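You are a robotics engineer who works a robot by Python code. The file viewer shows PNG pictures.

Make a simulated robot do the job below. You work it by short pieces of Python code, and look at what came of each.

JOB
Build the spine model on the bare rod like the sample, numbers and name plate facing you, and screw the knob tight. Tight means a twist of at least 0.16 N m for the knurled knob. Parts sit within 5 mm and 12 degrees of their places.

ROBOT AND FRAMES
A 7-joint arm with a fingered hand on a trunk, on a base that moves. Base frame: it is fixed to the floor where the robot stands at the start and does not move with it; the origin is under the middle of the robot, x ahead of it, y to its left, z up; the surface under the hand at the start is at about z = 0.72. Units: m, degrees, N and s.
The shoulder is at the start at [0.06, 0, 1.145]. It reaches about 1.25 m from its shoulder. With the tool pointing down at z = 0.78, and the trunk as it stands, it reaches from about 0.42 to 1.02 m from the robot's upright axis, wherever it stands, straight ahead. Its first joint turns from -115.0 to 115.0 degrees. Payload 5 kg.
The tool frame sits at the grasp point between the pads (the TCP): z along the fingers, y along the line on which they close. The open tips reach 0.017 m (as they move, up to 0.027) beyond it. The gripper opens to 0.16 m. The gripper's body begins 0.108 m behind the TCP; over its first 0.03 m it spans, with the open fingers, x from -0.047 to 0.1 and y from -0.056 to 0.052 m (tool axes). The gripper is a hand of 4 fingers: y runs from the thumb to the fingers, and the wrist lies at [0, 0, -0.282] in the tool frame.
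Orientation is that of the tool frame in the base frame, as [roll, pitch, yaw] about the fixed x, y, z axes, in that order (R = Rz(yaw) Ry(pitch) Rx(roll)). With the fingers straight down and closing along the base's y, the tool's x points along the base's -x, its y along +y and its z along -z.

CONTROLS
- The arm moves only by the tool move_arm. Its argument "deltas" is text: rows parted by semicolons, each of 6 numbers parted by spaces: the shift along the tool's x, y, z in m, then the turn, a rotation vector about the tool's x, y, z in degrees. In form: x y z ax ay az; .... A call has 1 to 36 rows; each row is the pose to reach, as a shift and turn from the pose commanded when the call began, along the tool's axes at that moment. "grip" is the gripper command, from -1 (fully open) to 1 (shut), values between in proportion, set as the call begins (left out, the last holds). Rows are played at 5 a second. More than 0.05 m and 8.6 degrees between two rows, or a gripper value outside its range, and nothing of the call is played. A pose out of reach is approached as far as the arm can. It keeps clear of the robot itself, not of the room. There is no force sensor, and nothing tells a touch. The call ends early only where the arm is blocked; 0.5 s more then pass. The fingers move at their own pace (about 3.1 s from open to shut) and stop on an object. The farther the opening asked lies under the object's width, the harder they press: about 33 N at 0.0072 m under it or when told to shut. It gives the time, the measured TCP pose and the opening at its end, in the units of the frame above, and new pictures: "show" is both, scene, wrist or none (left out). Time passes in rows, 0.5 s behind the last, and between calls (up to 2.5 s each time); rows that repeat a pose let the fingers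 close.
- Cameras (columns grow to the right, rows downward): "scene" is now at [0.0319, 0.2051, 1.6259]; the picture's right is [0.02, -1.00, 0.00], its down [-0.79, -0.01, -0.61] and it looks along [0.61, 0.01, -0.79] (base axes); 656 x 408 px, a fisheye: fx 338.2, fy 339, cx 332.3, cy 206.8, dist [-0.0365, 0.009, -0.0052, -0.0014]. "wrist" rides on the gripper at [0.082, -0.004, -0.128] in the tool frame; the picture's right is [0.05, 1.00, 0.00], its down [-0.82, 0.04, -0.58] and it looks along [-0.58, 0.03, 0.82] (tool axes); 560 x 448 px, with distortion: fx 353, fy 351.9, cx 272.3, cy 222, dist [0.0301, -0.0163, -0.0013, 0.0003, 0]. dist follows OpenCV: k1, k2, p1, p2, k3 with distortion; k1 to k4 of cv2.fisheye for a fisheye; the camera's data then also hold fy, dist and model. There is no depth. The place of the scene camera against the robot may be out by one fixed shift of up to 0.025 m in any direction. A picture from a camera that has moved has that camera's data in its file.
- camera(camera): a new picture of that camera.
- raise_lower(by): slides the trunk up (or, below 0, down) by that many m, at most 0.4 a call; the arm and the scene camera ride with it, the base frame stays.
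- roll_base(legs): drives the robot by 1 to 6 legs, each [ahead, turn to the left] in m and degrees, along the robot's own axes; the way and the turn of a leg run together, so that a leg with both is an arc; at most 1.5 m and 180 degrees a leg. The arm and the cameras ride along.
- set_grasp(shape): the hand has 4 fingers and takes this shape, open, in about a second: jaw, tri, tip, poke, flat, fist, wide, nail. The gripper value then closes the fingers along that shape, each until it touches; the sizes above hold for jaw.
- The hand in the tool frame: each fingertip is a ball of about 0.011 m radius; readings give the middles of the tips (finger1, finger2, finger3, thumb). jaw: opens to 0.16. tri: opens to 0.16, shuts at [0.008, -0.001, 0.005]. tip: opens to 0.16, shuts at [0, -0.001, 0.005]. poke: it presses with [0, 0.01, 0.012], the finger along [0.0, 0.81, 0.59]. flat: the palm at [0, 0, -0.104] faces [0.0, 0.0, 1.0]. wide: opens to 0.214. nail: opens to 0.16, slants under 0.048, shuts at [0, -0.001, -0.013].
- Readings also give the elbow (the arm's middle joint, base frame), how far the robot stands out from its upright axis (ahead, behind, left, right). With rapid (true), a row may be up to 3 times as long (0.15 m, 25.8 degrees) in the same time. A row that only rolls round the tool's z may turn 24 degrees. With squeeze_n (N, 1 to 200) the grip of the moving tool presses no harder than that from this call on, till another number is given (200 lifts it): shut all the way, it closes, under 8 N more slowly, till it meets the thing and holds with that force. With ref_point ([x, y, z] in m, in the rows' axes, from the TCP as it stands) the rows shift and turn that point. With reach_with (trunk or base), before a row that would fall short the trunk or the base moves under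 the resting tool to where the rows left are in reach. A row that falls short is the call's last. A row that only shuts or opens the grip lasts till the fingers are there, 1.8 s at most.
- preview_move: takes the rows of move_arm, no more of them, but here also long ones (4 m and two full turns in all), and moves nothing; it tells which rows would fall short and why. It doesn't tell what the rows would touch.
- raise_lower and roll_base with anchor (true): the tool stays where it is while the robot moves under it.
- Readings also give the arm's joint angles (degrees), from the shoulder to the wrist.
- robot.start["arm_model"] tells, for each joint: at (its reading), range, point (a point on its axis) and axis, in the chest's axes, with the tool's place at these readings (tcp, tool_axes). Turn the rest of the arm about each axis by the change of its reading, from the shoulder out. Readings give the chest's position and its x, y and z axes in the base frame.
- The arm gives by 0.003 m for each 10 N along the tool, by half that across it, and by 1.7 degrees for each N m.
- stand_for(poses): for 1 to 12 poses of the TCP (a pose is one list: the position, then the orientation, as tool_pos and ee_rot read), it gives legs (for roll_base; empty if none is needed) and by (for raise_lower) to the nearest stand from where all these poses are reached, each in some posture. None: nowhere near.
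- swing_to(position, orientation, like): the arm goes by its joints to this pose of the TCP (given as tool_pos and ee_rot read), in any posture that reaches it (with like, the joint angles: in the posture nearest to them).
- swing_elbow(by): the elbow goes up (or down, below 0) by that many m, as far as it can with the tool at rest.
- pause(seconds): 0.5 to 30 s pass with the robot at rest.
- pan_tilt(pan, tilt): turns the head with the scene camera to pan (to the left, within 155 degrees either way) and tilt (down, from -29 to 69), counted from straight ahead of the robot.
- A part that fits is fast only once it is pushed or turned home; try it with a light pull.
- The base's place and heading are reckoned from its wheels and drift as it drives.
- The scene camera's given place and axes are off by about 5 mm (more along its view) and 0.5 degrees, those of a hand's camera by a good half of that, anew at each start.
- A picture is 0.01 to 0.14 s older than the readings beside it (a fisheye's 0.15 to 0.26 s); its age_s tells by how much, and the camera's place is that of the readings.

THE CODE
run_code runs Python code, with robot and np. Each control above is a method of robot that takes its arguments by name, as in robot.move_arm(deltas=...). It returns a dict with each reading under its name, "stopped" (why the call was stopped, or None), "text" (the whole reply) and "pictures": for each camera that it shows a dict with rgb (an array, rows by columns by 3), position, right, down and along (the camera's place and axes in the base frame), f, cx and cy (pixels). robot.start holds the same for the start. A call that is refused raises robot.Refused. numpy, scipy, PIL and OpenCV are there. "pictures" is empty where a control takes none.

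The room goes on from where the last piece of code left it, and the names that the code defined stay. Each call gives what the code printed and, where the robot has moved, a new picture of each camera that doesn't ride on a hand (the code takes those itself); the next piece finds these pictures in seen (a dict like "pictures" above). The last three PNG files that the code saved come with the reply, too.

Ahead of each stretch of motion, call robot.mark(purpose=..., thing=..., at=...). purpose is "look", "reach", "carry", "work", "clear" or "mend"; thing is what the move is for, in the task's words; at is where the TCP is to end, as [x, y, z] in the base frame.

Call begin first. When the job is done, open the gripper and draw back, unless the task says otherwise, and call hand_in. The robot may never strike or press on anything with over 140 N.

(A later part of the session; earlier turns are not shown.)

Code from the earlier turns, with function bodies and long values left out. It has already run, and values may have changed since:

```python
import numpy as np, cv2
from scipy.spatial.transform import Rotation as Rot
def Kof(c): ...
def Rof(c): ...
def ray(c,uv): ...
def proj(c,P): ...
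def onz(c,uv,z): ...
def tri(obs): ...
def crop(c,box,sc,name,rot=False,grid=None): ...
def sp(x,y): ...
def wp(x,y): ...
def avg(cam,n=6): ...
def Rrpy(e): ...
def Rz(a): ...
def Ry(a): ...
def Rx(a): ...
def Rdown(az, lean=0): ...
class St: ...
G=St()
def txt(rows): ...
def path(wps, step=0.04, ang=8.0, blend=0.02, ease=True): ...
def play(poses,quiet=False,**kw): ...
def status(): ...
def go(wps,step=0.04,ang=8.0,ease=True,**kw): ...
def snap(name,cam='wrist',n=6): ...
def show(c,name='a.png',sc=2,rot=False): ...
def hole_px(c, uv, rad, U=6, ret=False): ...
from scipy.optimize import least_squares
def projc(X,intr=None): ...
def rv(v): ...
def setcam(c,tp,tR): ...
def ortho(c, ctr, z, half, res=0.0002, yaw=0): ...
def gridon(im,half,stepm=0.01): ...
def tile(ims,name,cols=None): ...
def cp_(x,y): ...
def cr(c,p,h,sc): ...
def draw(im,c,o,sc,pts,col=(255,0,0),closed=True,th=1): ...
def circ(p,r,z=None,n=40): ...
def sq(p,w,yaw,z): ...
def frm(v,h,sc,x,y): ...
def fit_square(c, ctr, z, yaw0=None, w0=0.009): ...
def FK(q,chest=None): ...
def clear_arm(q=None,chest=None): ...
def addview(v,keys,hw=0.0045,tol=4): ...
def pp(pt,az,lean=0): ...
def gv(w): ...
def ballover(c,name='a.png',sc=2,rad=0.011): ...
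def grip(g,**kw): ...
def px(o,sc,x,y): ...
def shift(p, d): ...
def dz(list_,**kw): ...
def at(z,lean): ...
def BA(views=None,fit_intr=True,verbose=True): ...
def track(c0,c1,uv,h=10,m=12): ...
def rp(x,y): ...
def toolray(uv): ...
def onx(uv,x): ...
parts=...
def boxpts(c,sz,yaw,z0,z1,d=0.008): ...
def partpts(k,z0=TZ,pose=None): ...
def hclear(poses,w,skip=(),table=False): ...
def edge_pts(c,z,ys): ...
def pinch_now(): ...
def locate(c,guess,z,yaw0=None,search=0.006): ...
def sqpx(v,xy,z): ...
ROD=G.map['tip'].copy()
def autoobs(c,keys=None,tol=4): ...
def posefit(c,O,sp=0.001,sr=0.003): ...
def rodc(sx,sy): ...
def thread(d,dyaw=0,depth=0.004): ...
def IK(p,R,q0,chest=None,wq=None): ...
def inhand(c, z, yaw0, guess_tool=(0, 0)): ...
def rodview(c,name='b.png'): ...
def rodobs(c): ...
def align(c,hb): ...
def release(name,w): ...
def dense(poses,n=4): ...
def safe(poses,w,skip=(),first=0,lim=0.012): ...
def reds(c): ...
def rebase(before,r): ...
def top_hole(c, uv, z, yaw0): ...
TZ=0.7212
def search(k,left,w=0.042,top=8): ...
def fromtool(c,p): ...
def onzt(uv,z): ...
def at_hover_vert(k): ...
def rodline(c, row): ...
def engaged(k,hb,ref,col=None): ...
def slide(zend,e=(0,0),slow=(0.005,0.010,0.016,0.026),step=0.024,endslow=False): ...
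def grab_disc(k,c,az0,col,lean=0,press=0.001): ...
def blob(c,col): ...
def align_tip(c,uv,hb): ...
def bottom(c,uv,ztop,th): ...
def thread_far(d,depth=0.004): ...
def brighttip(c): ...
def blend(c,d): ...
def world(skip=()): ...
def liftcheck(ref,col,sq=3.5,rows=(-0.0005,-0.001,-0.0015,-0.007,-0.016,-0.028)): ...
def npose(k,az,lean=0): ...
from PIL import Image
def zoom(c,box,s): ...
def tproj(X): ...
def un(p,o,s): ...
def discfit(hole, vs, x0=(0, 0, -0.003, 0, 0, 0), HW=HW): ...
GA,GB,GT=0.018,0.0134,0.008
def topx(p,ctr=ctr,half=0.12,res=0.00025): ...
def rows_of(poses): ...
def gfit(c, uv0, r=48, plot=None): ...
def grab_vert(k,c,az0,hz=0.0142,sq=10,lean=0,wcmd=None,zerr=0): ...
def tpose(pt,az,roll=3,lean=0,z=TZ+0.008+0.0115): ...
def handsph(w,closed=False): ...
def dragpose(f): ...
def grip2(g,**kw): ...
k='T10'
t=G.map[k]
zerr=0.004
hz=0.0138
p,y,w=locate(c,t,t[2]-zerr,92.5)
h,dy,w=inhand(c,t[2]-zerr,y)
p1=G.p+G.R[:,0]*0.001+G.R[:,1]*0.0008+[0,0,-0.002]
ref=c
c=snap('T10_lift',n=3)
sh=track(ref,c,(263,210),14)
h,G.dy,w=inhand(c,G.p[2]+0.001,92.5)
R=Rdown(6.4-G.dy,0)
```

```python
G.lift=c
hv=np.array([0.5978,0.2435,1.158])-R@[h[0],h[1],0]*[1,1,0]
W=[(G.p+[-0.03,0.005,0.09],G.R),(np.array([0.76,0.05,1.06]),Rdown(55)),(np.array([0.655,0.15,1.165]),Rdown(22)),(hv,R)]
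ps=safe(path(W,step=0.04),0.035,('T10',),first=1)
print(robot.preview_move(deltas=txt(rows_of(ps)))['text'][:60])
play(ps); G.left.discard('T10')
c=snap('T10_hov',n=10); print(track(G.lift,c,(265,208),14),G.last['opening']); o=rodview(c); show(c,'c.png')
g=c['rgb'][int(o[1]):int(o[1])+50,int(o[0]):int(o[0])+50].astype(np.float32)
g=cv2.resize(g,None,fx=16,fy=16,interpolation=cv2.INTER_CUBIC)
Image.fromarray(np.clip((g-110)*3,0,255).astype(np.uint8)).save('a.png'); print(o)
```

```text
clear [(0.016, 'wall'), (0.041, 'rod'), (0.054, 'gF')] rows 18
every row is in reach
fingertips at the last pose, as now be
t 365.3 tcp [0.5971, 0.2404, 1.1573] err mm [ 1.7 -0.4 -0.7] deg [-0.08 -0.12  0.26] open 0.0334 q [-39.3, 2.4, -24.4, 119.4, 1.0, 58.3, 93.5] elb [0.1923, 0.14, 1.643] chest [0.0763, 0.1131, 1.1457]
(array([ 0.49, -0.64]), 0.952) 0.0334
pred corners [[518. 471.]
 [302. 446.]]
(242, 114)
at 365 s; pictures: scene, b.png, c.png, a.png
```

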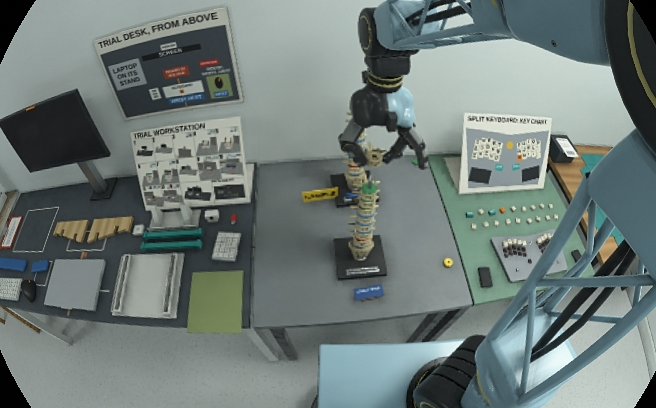

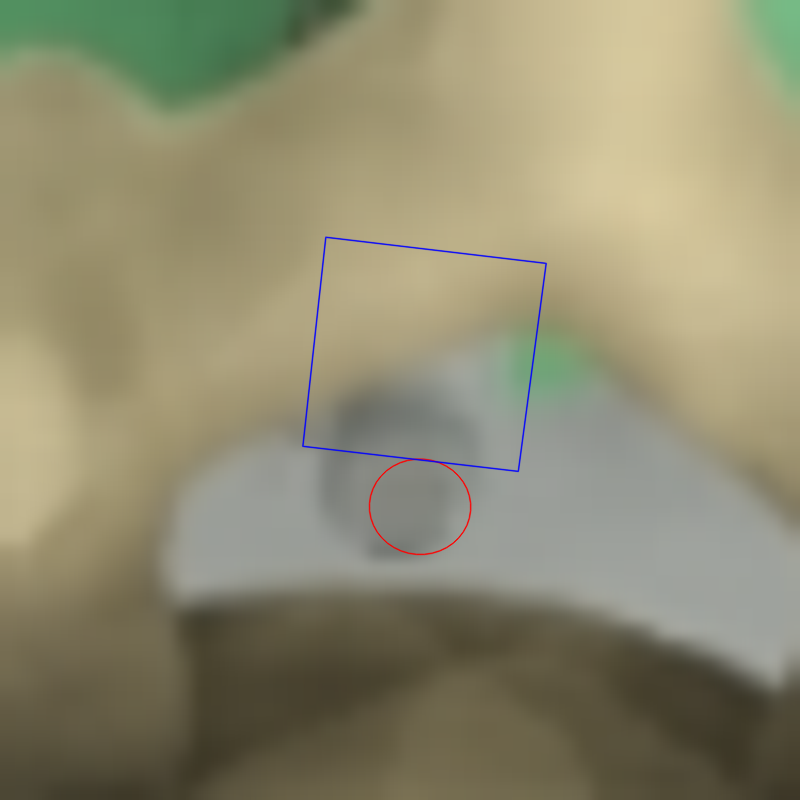

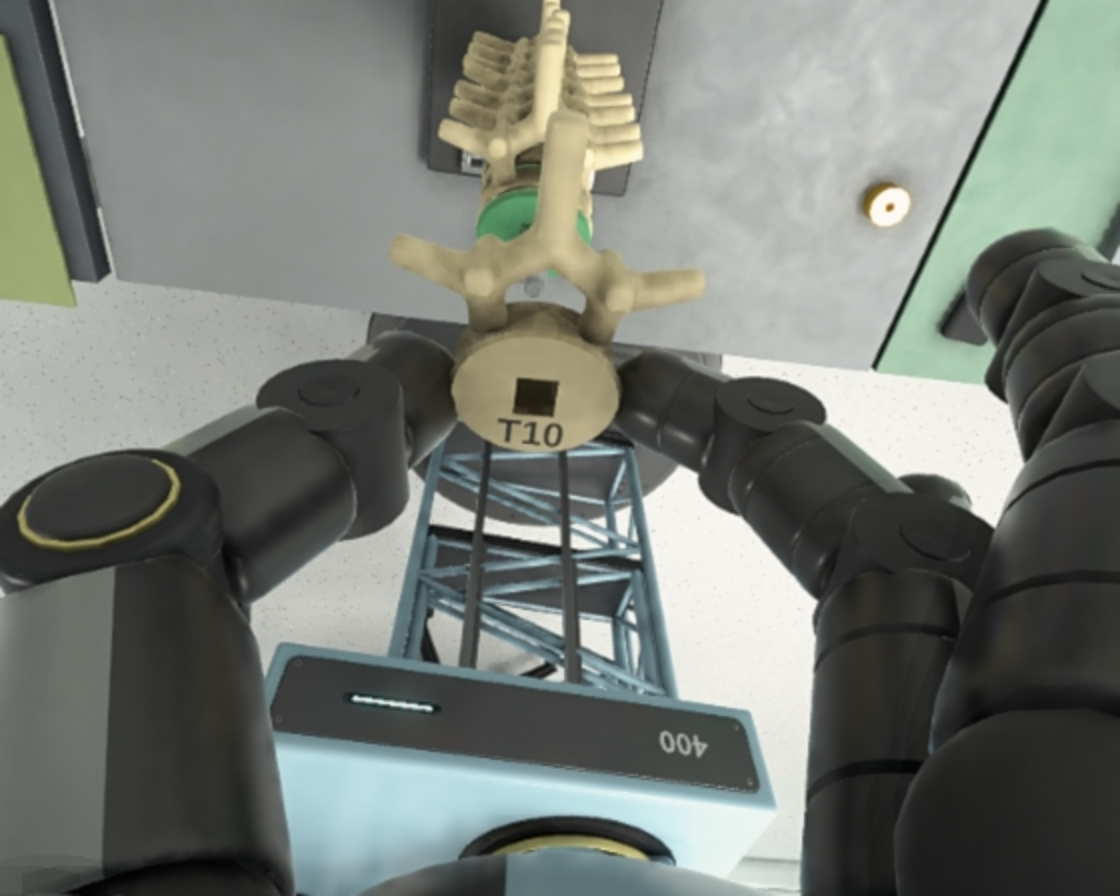

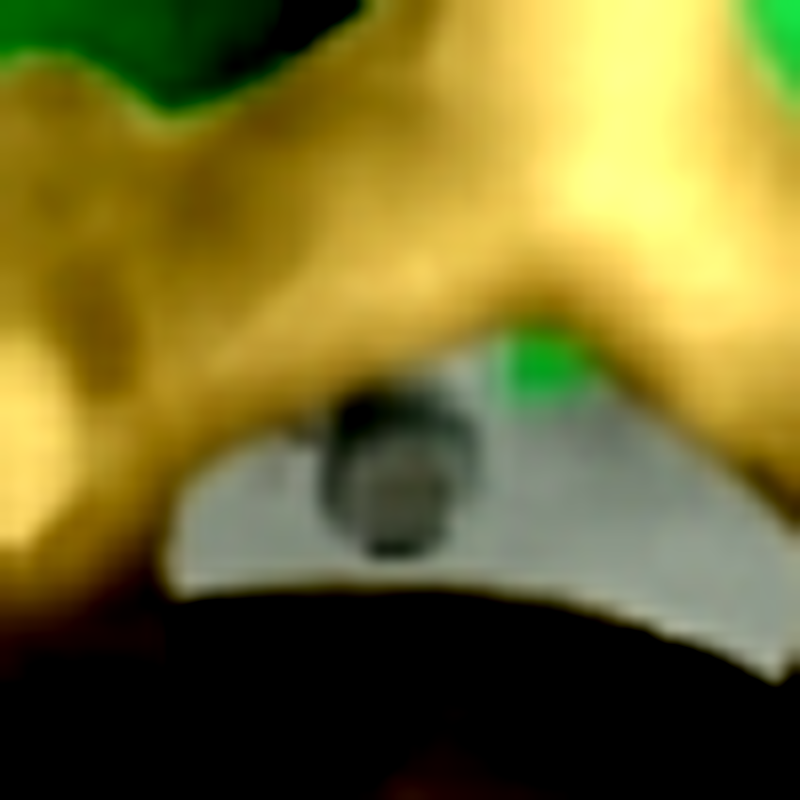

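```python
uv=(np.array([400,490])+.5)/16-.5+o
uvh=hole_px(c,(268,198),10); print(uvh, inhand(c,G.p[2]+0.001,10))
hb=bottom(c,uvh,-0.001,0.0205)
d=align_tip(c,uv,hb); G.ref=c; G.hb=hb
d=blend(c,d); print(d)
assert np.abs(d[:2]).max()<0.004
thread(d,depth=0.005)
c=snap('T10_eng',n=4); print(track(G.ref,c,(265,210),12),G.last['opening']); crop(c,(170,40,370,250),5,'a.png')
```

```text
[267.1948 198.1996] (array([ 0.0032, -0.0021, -0.001 ]), np.float64(-4.116186593268978), np.float64(8.710305048429134))
hole bottom in tool [ 0.0033 -0.0021  0.0195]
pose err mm [-0.55 -0.64  0.53] deg [-0.13 -0.4   0.2 ] {'knob': 0.1, 'tip': 0.1}
to tip [-0.      0.0008 -0.0366]
[-0.0001  0.0005 -0.0366]
t 366.7 tcp [0.5961, 0.2402, 1.1164] err mm [ 0.8 -1.1  0. ] deg [ 0.    0.   -0.14] open 0.0342 q [-38.5, 5.0, -24.3, 122.3, 2.6, 53.0, 92.3] elb [0.2127, 0.1509, 1.6407] chest [0.0765, 0.113, 1.1457]
(array([-1.48, -0.68]), 0.953) 0.0342
at 367 s; pictures: scene, a.png
```

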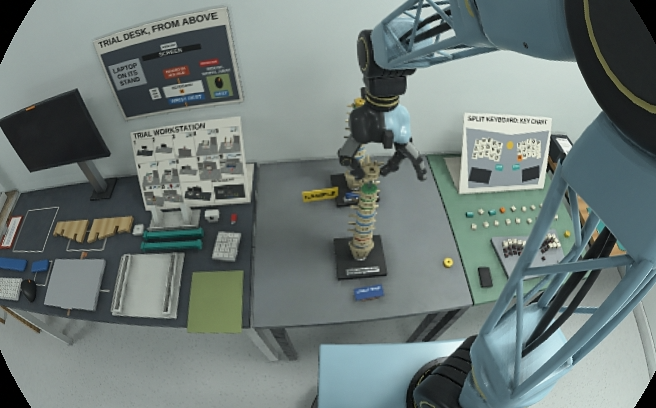

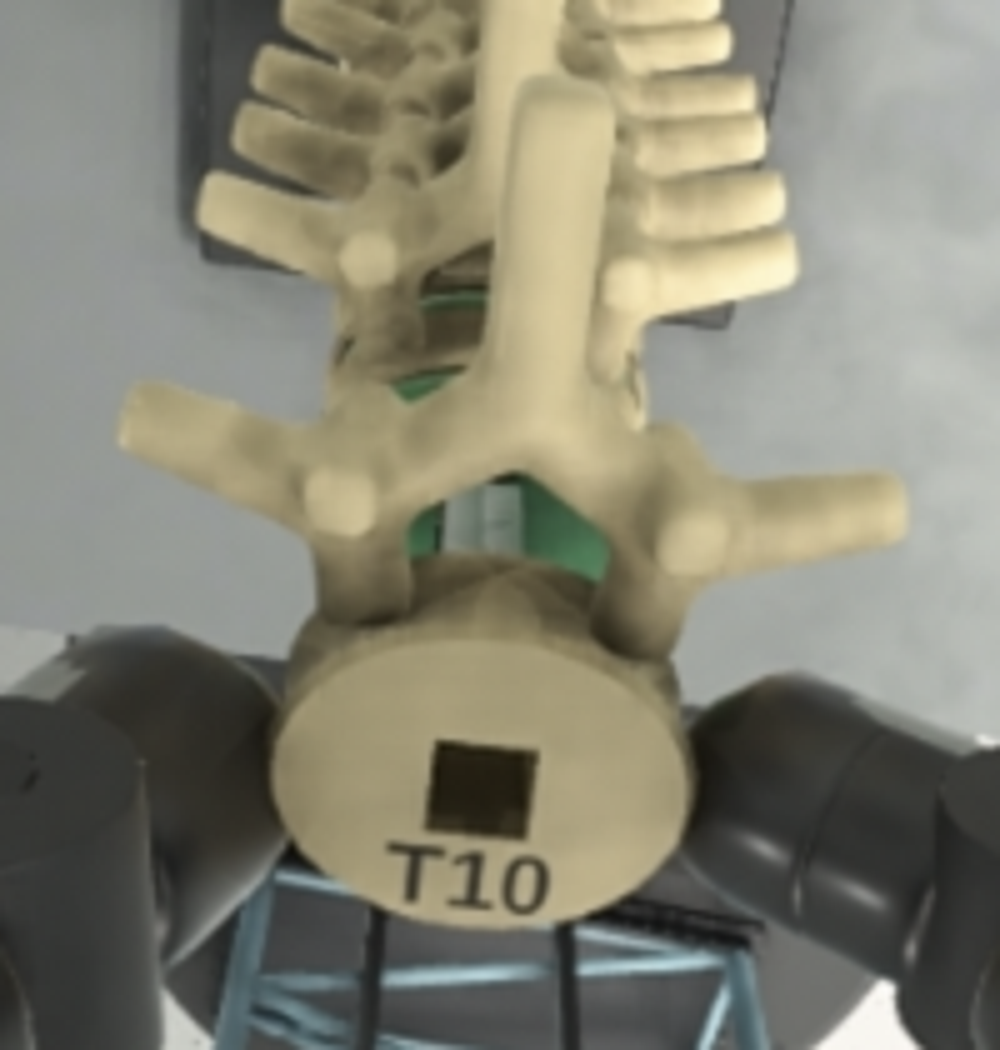

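```python
e=-G.R[:2,1]*0.0009
slide(1.0835,e,slow=(0.003,0.007,0.011,0.016,0.022),endslow=True)
c=snap('T10_dn',n=4); print(track(G.ref,c,(236,141),8),G.last['opening']); crop(c,(170,40,370,280),4,'a.png')
```

```text
t 368.5 tcp [0.5968, 0.2433, 1.0845] err mm [1.6 1.1 1. ] deg [ 0.02 -0.1  -0.14] open 0.0343 q [-37.9, 7.6, -23.9, 124.4, 4.0, 48.7, 91.2] elb [0.2315, 0.1622, 1.6353] chest [0.0763, 0.1129, 1.1457]
(array([ 0.63, -0.79]), 0.976) 0.0343
at 368 s; pictures: scene, a.png
```

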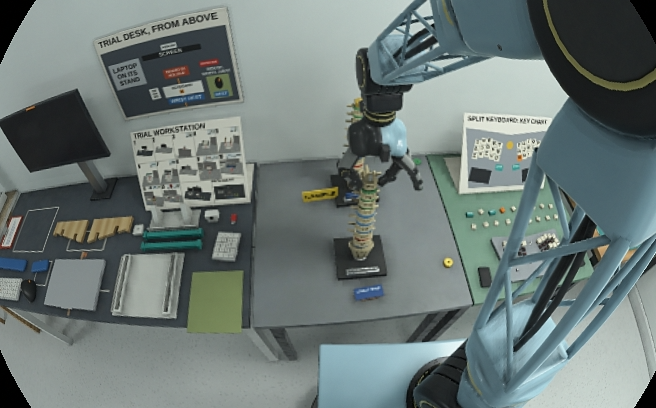

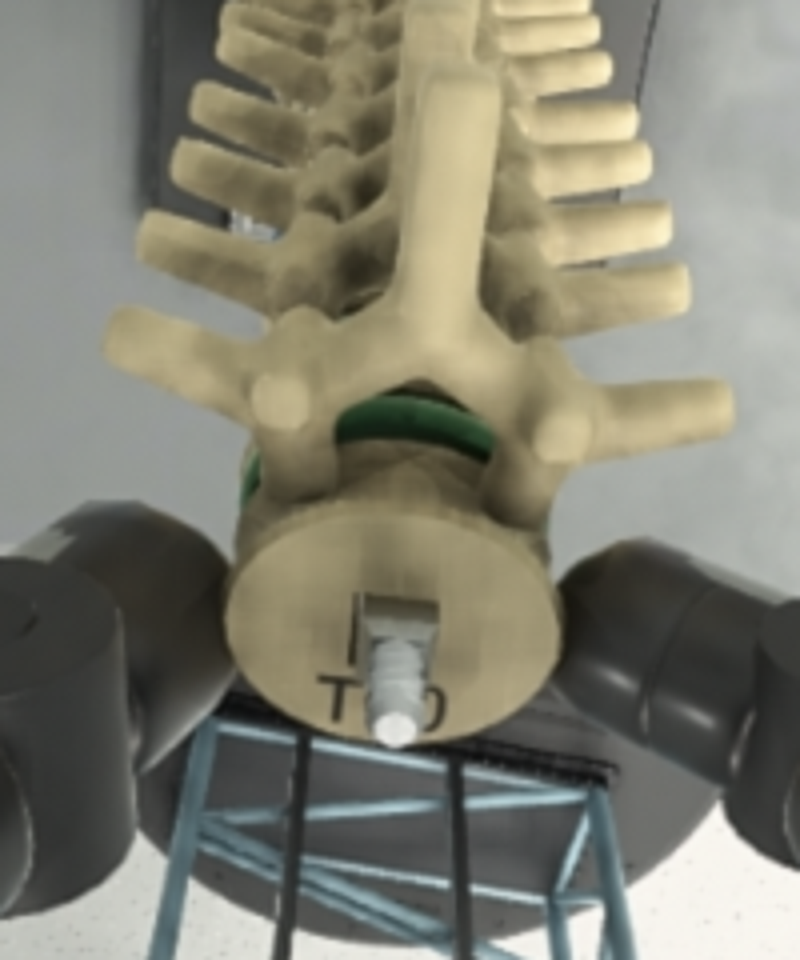

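```python
robot.mark(purpose='clear',thing='vertebra T10',at=G.p.round(4).tolist())
grip(gv(0.056)); c=snap('T10_rel',n=4); print(track(G.pics['T10_dn'],c,(236,141),8)); G.stack=1.0815
show(c,'a.png')
for k in ('bM_pre','bR_pre','bF_pre','w31','w32','w33','w40','w41','w42'):
    R_=G.pics[k]['cR']; print(k,G.pics[k]['cp'],np.degrees(np.arctan2(R_[1,0],R_[0,0])).round(1),np.degrees(np.arcsin(-R_[2,0])).round(1))
G.nail=True
for az in (188,191,194):
    for lean in (10,13,16): print(az,lean,hclear([npose('gF',az,lean)],0.045,('gF',)))
```

```text
t 370.2 open 0.0545 [0.0, 0.0382, 0.0056] [-0.0001, -0.0413, 0.0039] None
(array([ 3.23, -1.83]), 0.912)
bM_pre [0.719  0.3519 0.7202] -149.7 -4.0
bR_pre [0.6823 0.0013 0.72  ] -22.9 -0.0
bF_pre [0.9211 0.5126 0.7187] -6.0 -8.0
w31 [0.7448 0.1735 0.775 ] -175.7 -0.0
w32 [0.743  0.1716 0.7397] -176.7 -0.0
w33 [0.743  0.1716 0.7397] -176.7 -0.0
w40 [ 0.3399 -0.1041  0.    ] 141.0 -0.0
w41 [ 0.3399 -0.1041 -0.0018] 141.0 -0.0
w42 [ 0.3399 -0.1041  0.0222] 141.0 -0.0
188 10 [(-0.001, 'wall'), (0.05, 'boardR'), (0.065, 'sample')]
188 13 [(0.005, 'wall'), (0.05, 'boardR'), (0.065, 'sample')]
188 16 [(0.009, 'wall'), (0.049, 'boardR'), (0.065, 'sample')]
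191 10 [(-0.001, 'wall'), (0.051, 'boardR'), (0.066, 'sample')]
191 13 [(0.006, 'wall'), (0.051, 'boardR'), (0.066, 'sample')]
191 16 [(0.012, 'wall'), (0.051, 'boardR'), (0.066, 'sample')]
194 10 [(-0.001, 'wall'), (0.052, 'boardR'), (0.068, 'sample')]
194 13 [(0.006, 'wall'), (0.052, 'boardR'), (0.068, 'sample')]
194 16 [(0.013, 'wall'), (0.052, 'boardR'), (0.068, 'sample')]
at 370 s; pictures: scene, a.png
```

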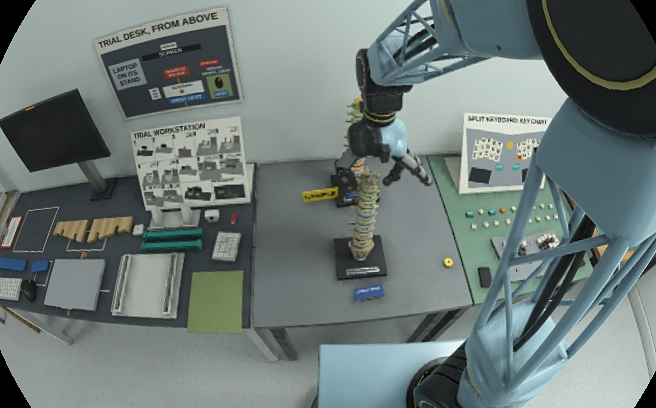

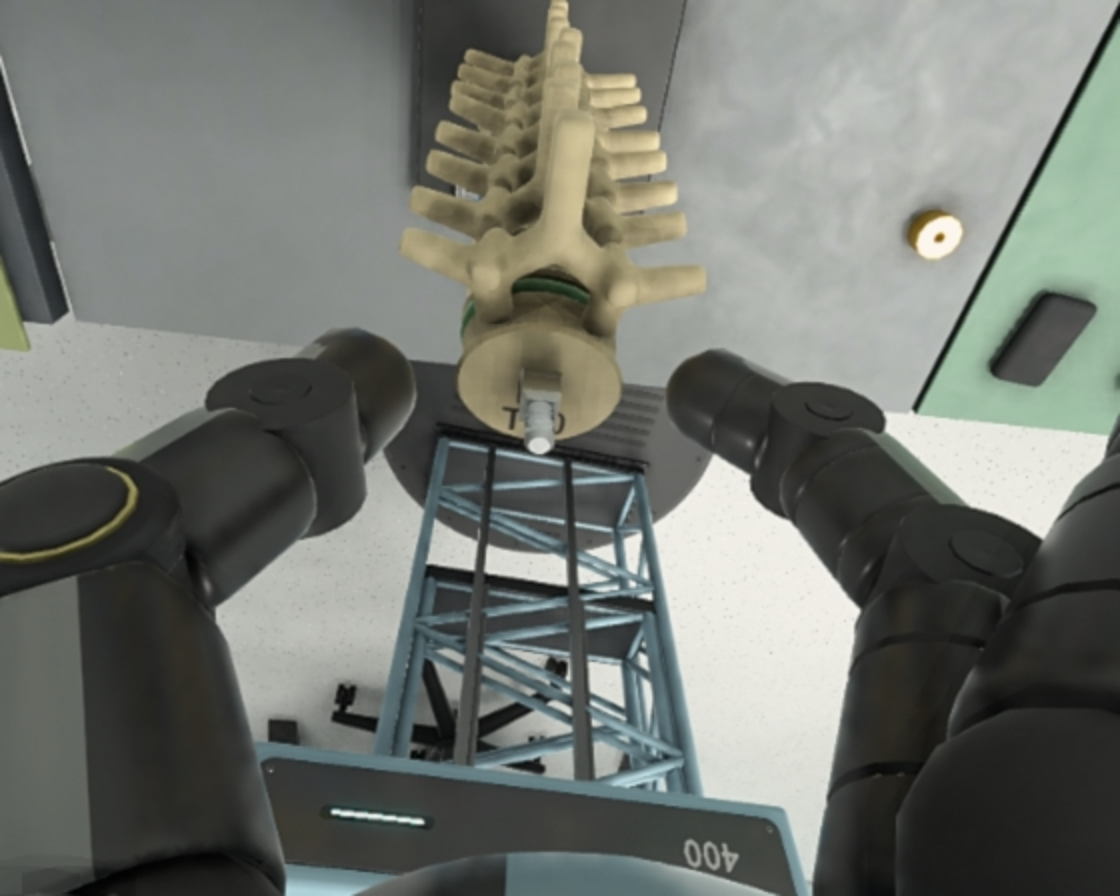

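```python
FT=np.array([0,0.091,0.006])
def fpose(pt,az,z,roll=-2):
    R=Rdown(az,0)@Rx(-roll); return np.array([pt[0],pt[1],z])-R@FT,R
gF=G.map['gF']; p,R=fpose(gF,97,TZ+0.008+0.0102)
print(p,p+R@[0,-0.093,0.004])
robot.mark(purpose='reach',thing='green disc by the wall',at=p.round(4).tolist())
G.nail=False
W=[(G.p+[0,0,0.07],G.R),(np.array([0.70,0.07,1.12]),Rdown(50)),(p+[-0.04,0.01,0.17],R),(p+[0,0,0.033],R)]
ps=path(W,step=0.045); d=dense(ps); print(hclear(d[4:60],0.16,('gF',)),len(ps))
pv=robot.preview_move(deltas=txt(rows_of(ps)))['text']; print(pv[:60]); assert 'every row' in pv
r=robot.set_grasp(shape='jaw'); G.last=r
play(ps)
c=snap('gF_h'); ballover(c); print(c['tips'])
for ze in (0,0.003,0.005): print(ze,locate(c,gF,TZ+0.008-ze,98))
```

```text
[ 0.9294 -0.0066  0.7486] [ 0.8371 -0.0179  0.7478]
[(0.018, 'rod'), (0.025, 'wall'), (0.031, 'stack')] 18
every row is in reach
fingertips at the last pose, as now be
t 375.3 tcp [0.931, -0.0054, 0.7826] err mm [1.6 1.2 1. ] deg [-0.01  0.1  -0.2 ] open 0.1585 q [1.3, 60.9, -12.1, 74.2, 13.5, 48.3, -23.5] elb [0.5921, 0.0961, 1.3506] chest [0.0763, 0.1129, 1.1452]
[[0.03, 0.0912, 0.0064], [0.0001, 0.0901, 0.0063], [-0.0305, 0.0911, 0.0062], [0.0002, -0.0919, 0.0038]]
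0 (array([1.0179, 0.0056, 0.7292]), np.float64(97.67102232421188), np.float64(8.634122470790071))
0.003 (array([1.0195, 0.0045, 0.7262]), np.float64(97.67196965186972), np.float64(8.782384703426574))
0.005 (array([1.0206, 0.0037, 0.7242]), np.float64(97.66822463423941), np.float64(8.861377649397642))
at 375 s; pictures: scene, a.png
```

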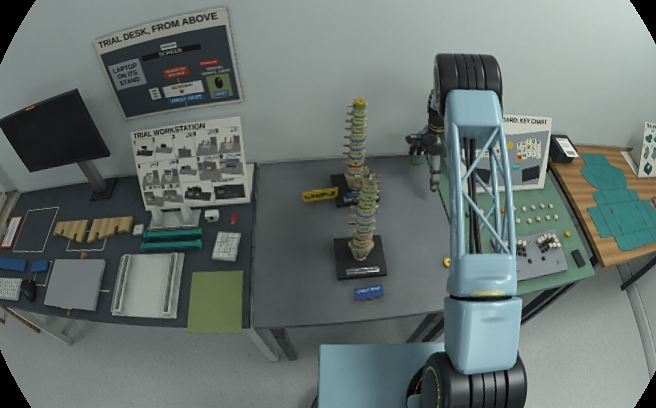

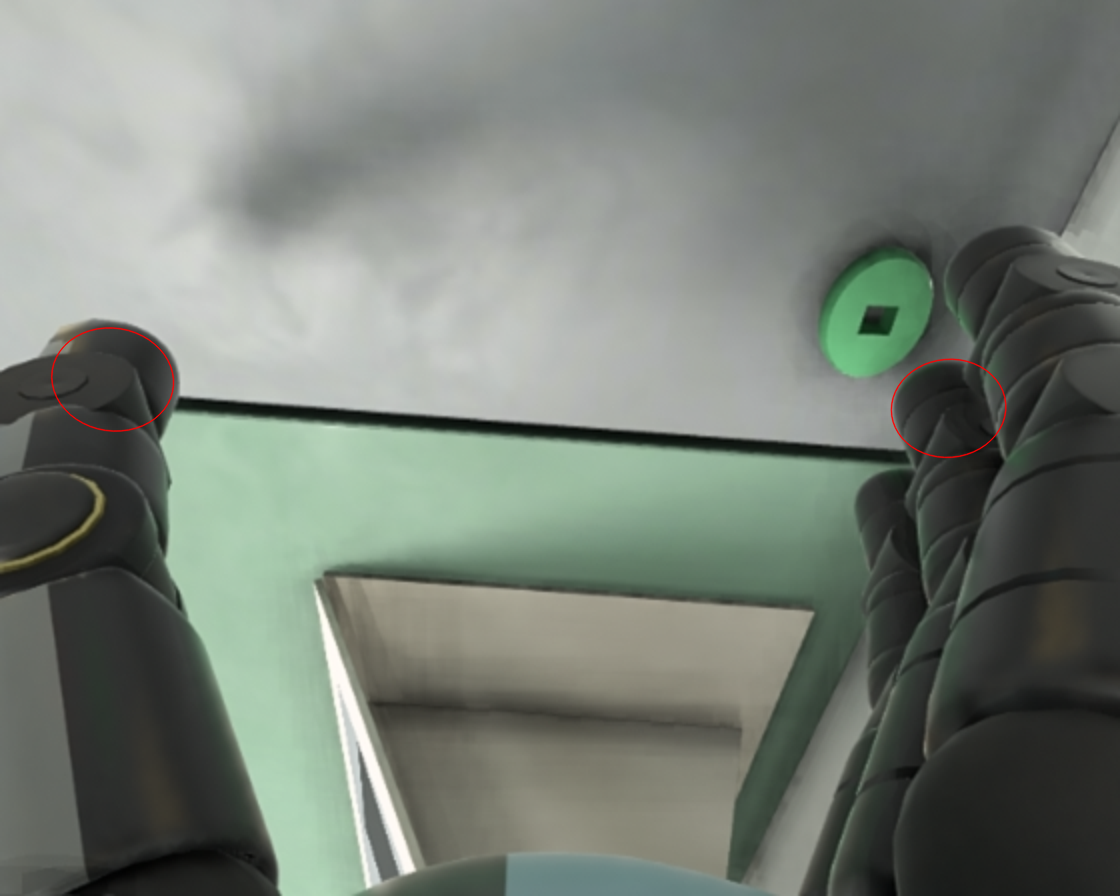

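```python
FT=np.array([0,0.0905,0.0062]); b0=np.array([1.0200,0.0041])
p,R=fpose(b0,97,0.7322); L=G.p[2]-p[2]; print(L)
play([(G.p+(p-G.p)*[f,f,0]+[0,0,-z],R) for f,z in((0.6,0.2*L),(1,0.55*L),(1,L-0.008),(1,L-0.003),(1,L))])
c=snap('gF_on',n=3); ballover(c); print(c['tips'])
```

```text
0.0400175715829475
t 376.5 tcp [0.9314, -0.0054, 0.7436] err mm [1.  1.5 2. ] deg [-0.05 -0.41 -0.2 ] open 0.1585 q [1.8, 63.9, -11.3, 73.5, 13.7, 45.4, -23.7] elb [0.6018, 0.0874, 1.325] chest [0.0761, 0.1129, 1.1453]
[[0.03, 0.0912, 0.0064], [-0.0003, 0.0919, 0.0067], [-0.0305, 0.0911, 0.0062], [0.0002, -0.0919, 0.0038]]
at 377 s; pictures: scene, a.png
```

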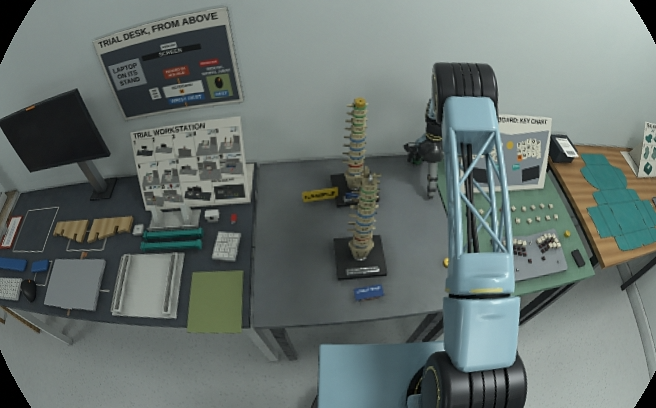

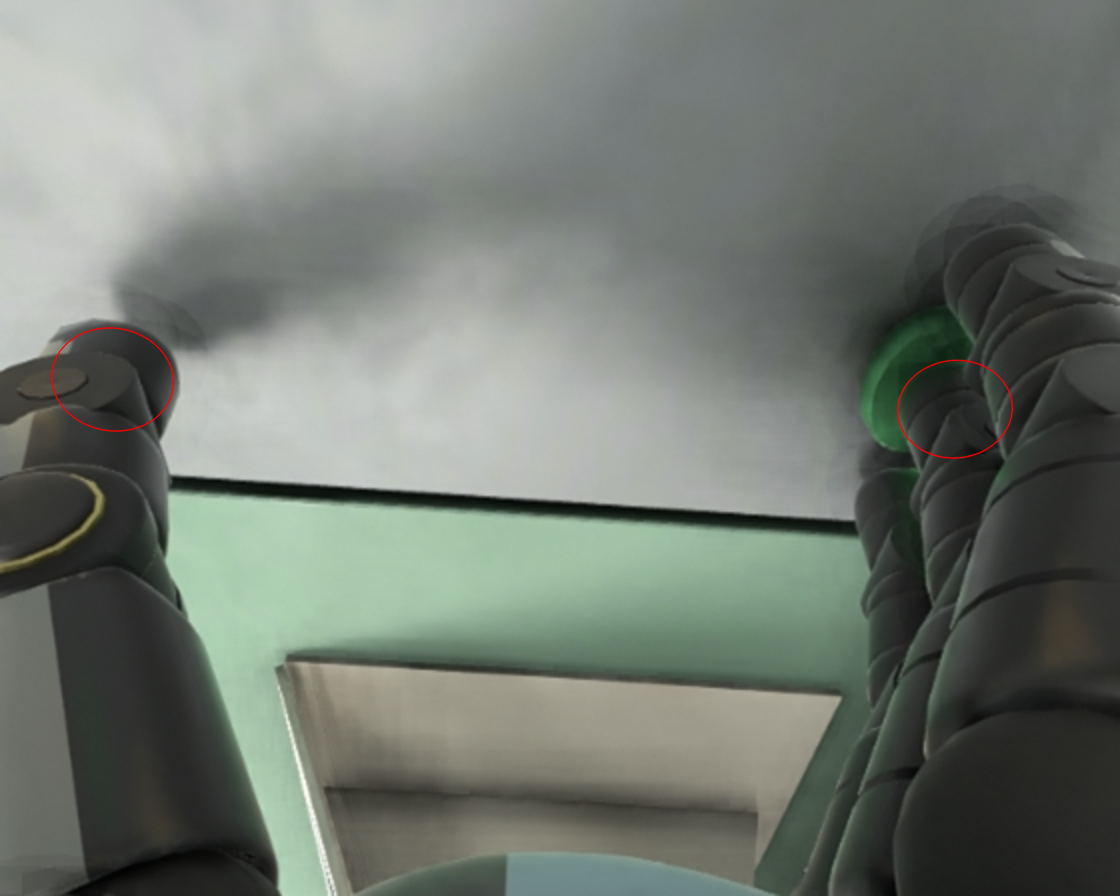

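```python
b1=b0+0.108*np.array([np.cos(np.radians(184)),np.sin(np.radians(184))])
robot.mark(purpose='work',thing='green disc by the wall',at=fpose(b1,97,0.7324)[0].round(4).tolist())
play([fpose(b0+(b1-b0)*f,97,0.7322+0.0003*f) for f in (0.03,0.09,0.18,0.29,0.41,0.54,0.67,0.79,0.89,0.96,1.0)])
c=snap('gF_d',n=2); print(c['tips']); ballover(c,'b.png') if False else None
robot.mark(purpose='reach',thing='green disc',at=[b1[0],b1[1],TZ])
dz([-0.006,-0.018,-0.028,-0.032])
c=snap('gF_d2',n=4); ballover(c)
print(b1,locate(c,b1,TZ+0.008-0.003,98))
```

```text
t 379.2 tcp [0.8231, -0.0142, 0.7448] err mm [0.4 0.2 2.9] deg [ 0.01 -0.91 -0.1 ] open 0.1585 q [3.2, 55.3, -10.1, 94.4, 14.7, 32.6, -28.5] elb [0.5675, 0.0833, 1.3978] chest [0.0762, 0.1129, 1.1457]
[[0.03, 0.0912, 0.0064], [-0.0001, 0.0909, 0.0062], [-0.0305, 0.0911, 0.0062], [0.0002, -0.0919, 0.0038]]
t 380.5 tcp [0.823, -0.0148, 0.7736] err mm [ 0.3 -0.4 -0.3] deg [-0.1  -0.01 -0.2 ] open 0.1585 q [2.6, 52.8, -10.9, 94.5, 13.9, 35.9, -27.6] elb [0.558, 0.0849, 1.4137] chest [0.0763, 0.1129, 1.1457]
[ 0.9123 -0.0034] (array([ 0.9074, -0.0047,  0.7262]), np.float64(96.88658891357669), np.float64(8.857398583746715))
at 380 s; pictures: scene, a.png
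```

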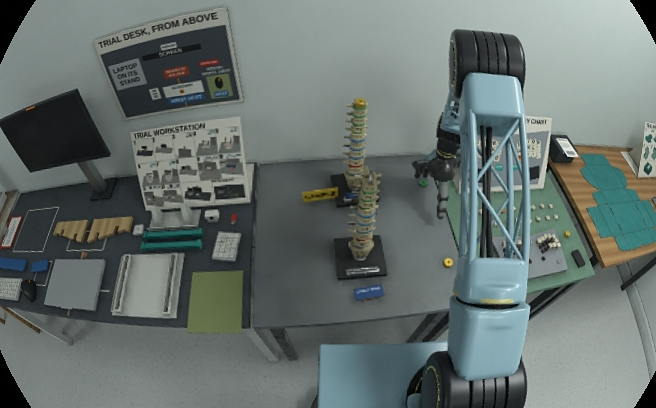

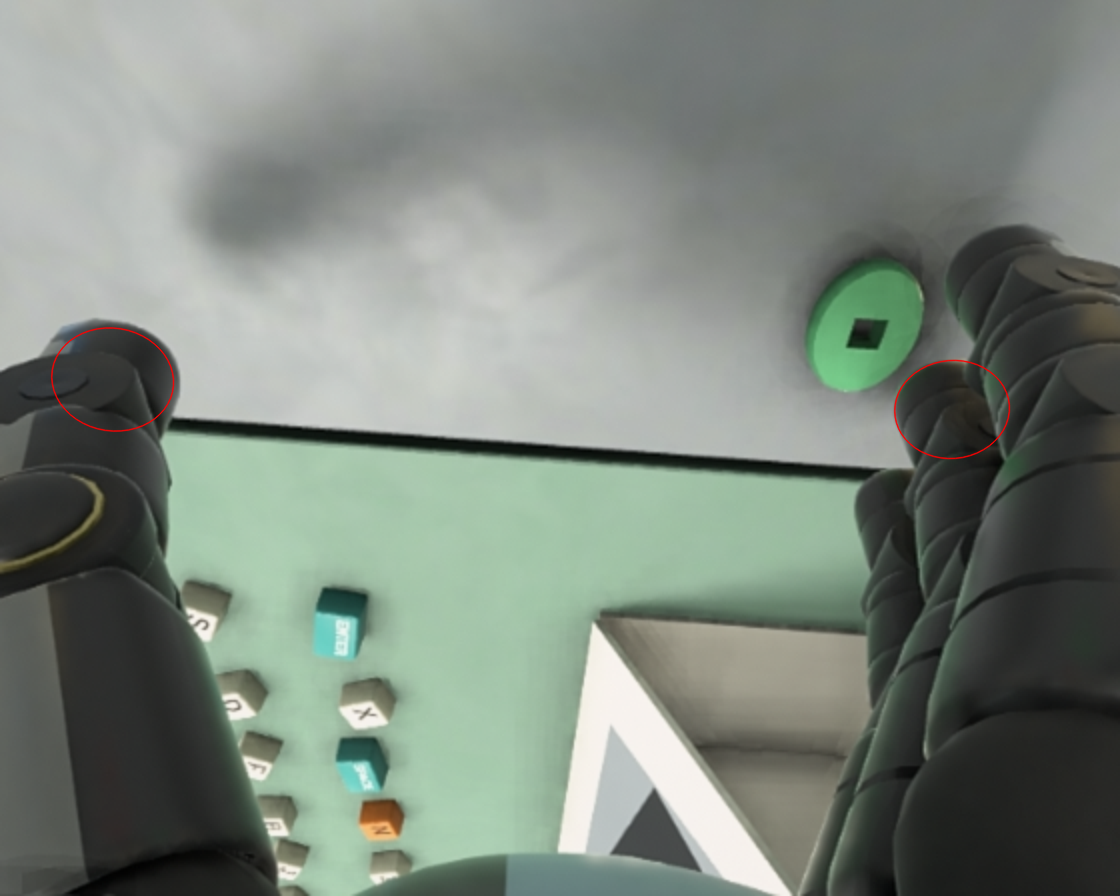

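```python
G.map['gF']=np.array([0.9074,-0.0047,TZ+0.008]); parts['gF']=(0.9074,-0.0047,96.9,0.018,0.0134,0.008); G.nail=True
tp,R=npose('gF',96.9)
r=robot.set_grasp(shape='nail'); G.last=r
ps=path([(tp+[0,0,0.036],R)],step=0.009)
d=dense(ps); print(len(ps),hclear(d,0.07,('gF',)),hclear([(tp,R)],0.038,('gF',)))
play(ps,grip=gv(0.039))
c=snap('gF_h2'); ballover(c); print(locate(c,G.map['gF'],TZ+0.008,97),locate(c,G.map['gF'],TZ+0.008-0.003,97),c['tips'],gfit(c,(268,161)))
```

```text
12 [(0.019, 'wall'), (0.055, 'boardR'), (0.126, 'sample')] [(0.019, 'wall'), (0.056, 'boardR'), (0.126, 'sample')]
t 384.3 tcp [0.9119, -0.0022, 0.7573] err mm [2.5 2.3 0.1] deg [ 0.29  0.14 -0.1 ] open 0.0429 q [2.2, 60.1, -10.3, 79.8, 13.9, 41.4, -24.7] elb [0.5887, 0.0894, 1.3585] chest [0.0764, 0.1128, 1.1457]
(array([ 0.9069, -0.0057,  0.7292]), np.float64(97.83092545771122), np.float64(8.398883746090824)) (array([ 0.9071, -0.0073,  0.7262]), np.float64(97.83135064696205), np.float64(8.556287672439927)) [[0.0305, 0.1247, -0.0144], [0.0, 0.029, -0.0122], [-0.0303, 0.1187, -0.01], [-0.0004, -0.0363, -0.0131]] [266.41 169.56  55.93  70.47   1.73]
at 384 s; pictures: scene, a.png
```

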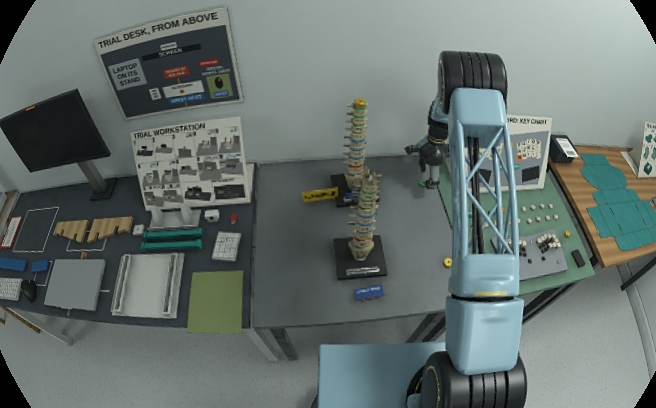

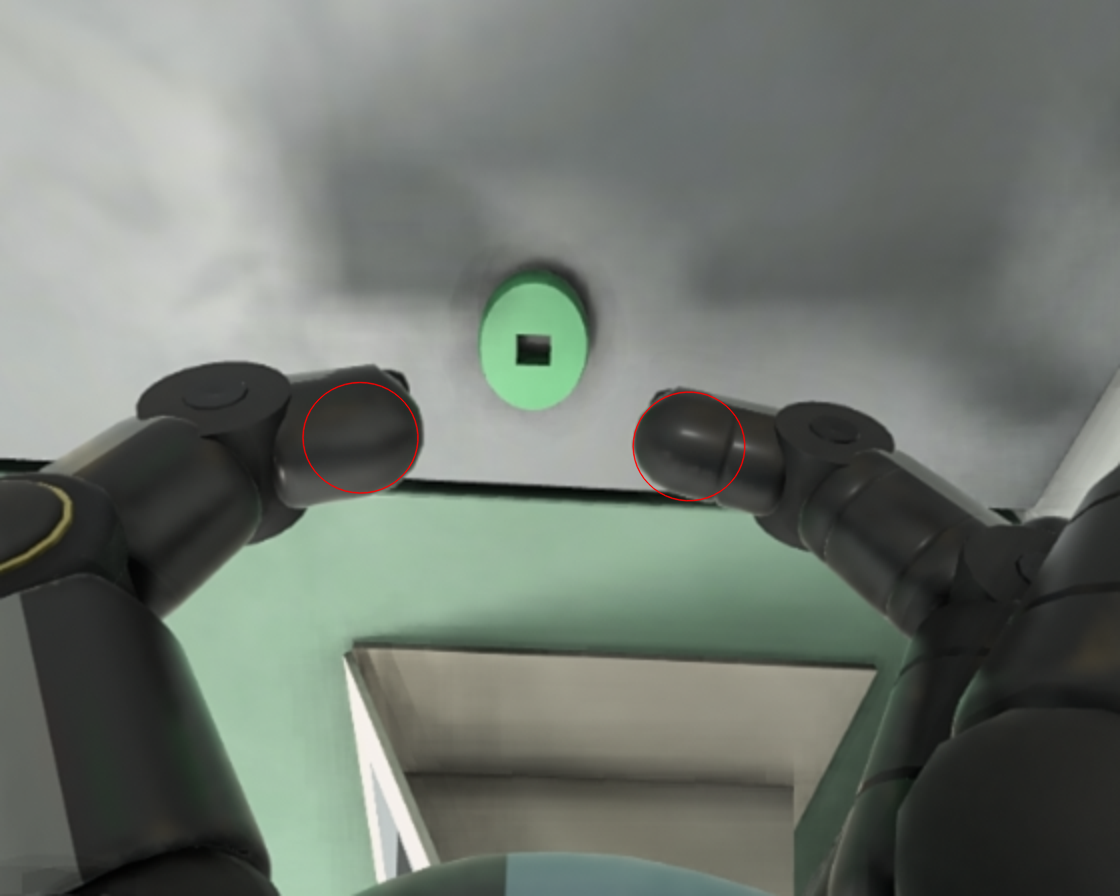

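```python
G.map['gF']=np.array([0.9074,-0.0085,TZ+0.008])
ref=grab_disc('gF',c,97.5,'g',press=0.003)
print(gfit(G.pics['gF_pre'],(270,206)))
robot.mark(purpose='carry',thing='green disc',at=[0.598,0.245,1.088])
dz([-0.0015,-0.003,-0.005,-0.011,-0.019],squeeze_n=3.5)
c=snap('gF_lift',n=4); print(blob(c,'g'),blob(ref,'g'),G.last['opening'],c['tips']); crop(c,(205,155,335,260),6,'b.png')
```

```text
t 385.6 tcp [0.911, -0.0051, 0.7188] err mm [2.  1.4 0.6] deg [ 0.09  0.11 -0.13] open 0.0391 q [2.2, 63.6, -10.7, 78.4, 15.5, 39.5, -26.8] elb [0.6001, 0.089, 1.3301] chest [0.0756, 0.1145, 1.1467]
before [ 0.0025 -0.0023 -0.0113] -1.0 8.43 [[0.0305, 0.1247, -0.0144], [0.0007, 0.0301, -0.0124], [-0.0299, 0.122, -0.0121], [0.0001, -0.0335, -0.0146]]
t 386.3 open 0.0299 [-0.0001, 0.0231, -0.0118] [-0.0003, -0.0276, -0.0139] None
t 386.3 tcp [0.9109, -0.0051, 0.7187] err mm [1.9 1.4 0.5] deg [ 0.1   0.01 -0.03] open 0.0299 q [2.2, 63.6, -10.7, 78.5, 15.5, 39.4, -26.9] elb [0.6001, 0.089, 1.3301] chest [0.0756, 0.1144, 1.1467]
held [ 0.0023 -0.0016 -0.0113] -0.8 8.42
[266.34 206.17  67.66  82.04   3.26]
t 387.9 tcp [0.9096, -0.0052, 0.7371] err mm [ 0.6  1.3 -0.1] deg [ 0.2   0.03 -0.13] open 0.0198 q [2.1, 61.9, -10.8, 79.4, 15.2, 40.3, -26.7] elb [0.592, 0.0855, 1.3445] chest [0.0757, 0.1144, 1.1466]
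[265.18 202.12  64.1 ] [267.29 206.9   65.46] 0.0198 [[0.0302, 0.1102, -0.0026], [-0.0006, 0.0186, -0.0121], [-0.0295, 0.1102, -0.0038], [0.0002, -0.0248, -0.0134]]
at 388 s; pictures: scene, a.png, b.png
```

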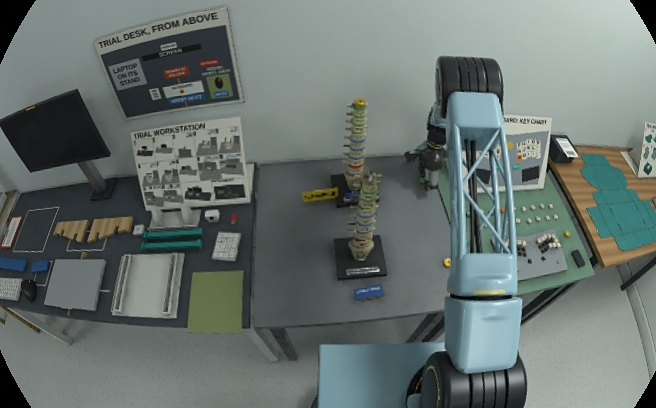

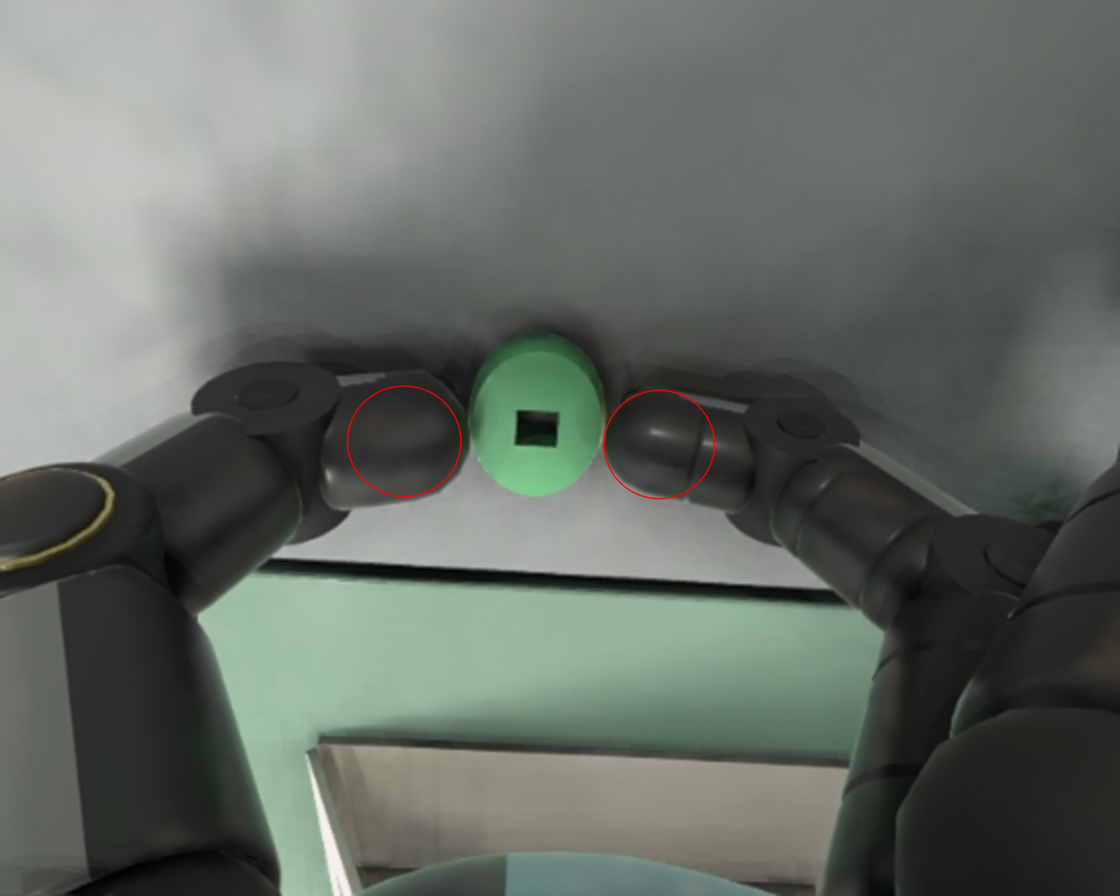

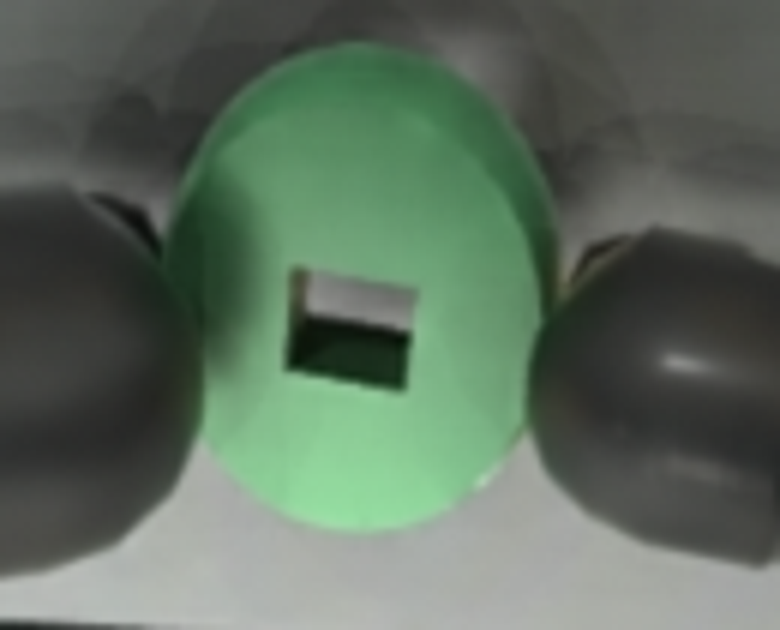

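```python
def discfit2(hole,vs,short=True,HW=0.00863):
    a,b=(0.0134,0.018) if short else (0.018,0.0134); th=np.linspace(0,2*np.pi,180)
    def model(x):
        R=Rot.from_rotvec(np.radians(x[3:6])).as_matrix(); T=lambda q: tproj(x[:3]+np.array(q)@R.T)
        h=HW/2; H=T([[h,-h,0],[h,h,0],[-h,h,0],[-h,-h,0]])
        top=T(np.c_[b*np.cos(th),a*np.sin(th),0*th]); bot=T(np.c_[b*np.cos(th),a*np.sin(th),0*th+GT])
        return H,np.array([bot[:,1].min(),top[:,1].min(),top[:,1].max()]),R
    def res(x):
        H,v,R=model(x); return np.r_[(H-hole).ravel(),v-vs,x[3]/30]
    s=least_squares(res,np.array([0,0,-0.003,0,0,0.]),x_scale=[.001]*3+[1]*3); R=model(s.x)[2]
    print('top',(s.x[:3]*1000).round(1),'rot',s.x[3:].round(1),'bottom',((s.x[:3]+R[:,2]*GT)*1000).round(1),'res',s.fun.round(1)); return s.x[:3],R
discfit2(un([[290,265],[419,289],[406,392],[283,371]],(205,155),6),un([[0,42],[0,103],[0,535]],(205,155),6)[:,1])
```

```text
top [ 1.5 -3.7 -7.3] rot [-8.8  1.7  3.1] bottom [ 1.7 -2.5  0.6] res [ 0.3  0.7 -0.2  0.3 -0.2  0.1  0.1  0.1  0.  -0.7 -0.4 -0.3]
at 388 s; pictures: none, as the robot has not moved
```

```python
r=robot.pause(seconds=0.6); G.last=r
c2=snap('gF_lift2',n=6); print(blob(c2,'g'),blob(c,'g'),G.last['opening'],c2['tips'])
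Image.fromarray(np.vstack([zoom(x,(205,155,335,260),6) for x in (c,c2)])).save('a.png')
```

```text
[265.15 202.09  64.09] [265.18 202.12  64.1 ] 0.0198 [[0.0299, 0.1094, -0.0035], [-0.0006, 0.0186, -0.0121], [-0.0304, 0.107, -0.001], [0.0002, -0.0248, -0.0134]]
at 388 s; pictures: scene, a.png
```

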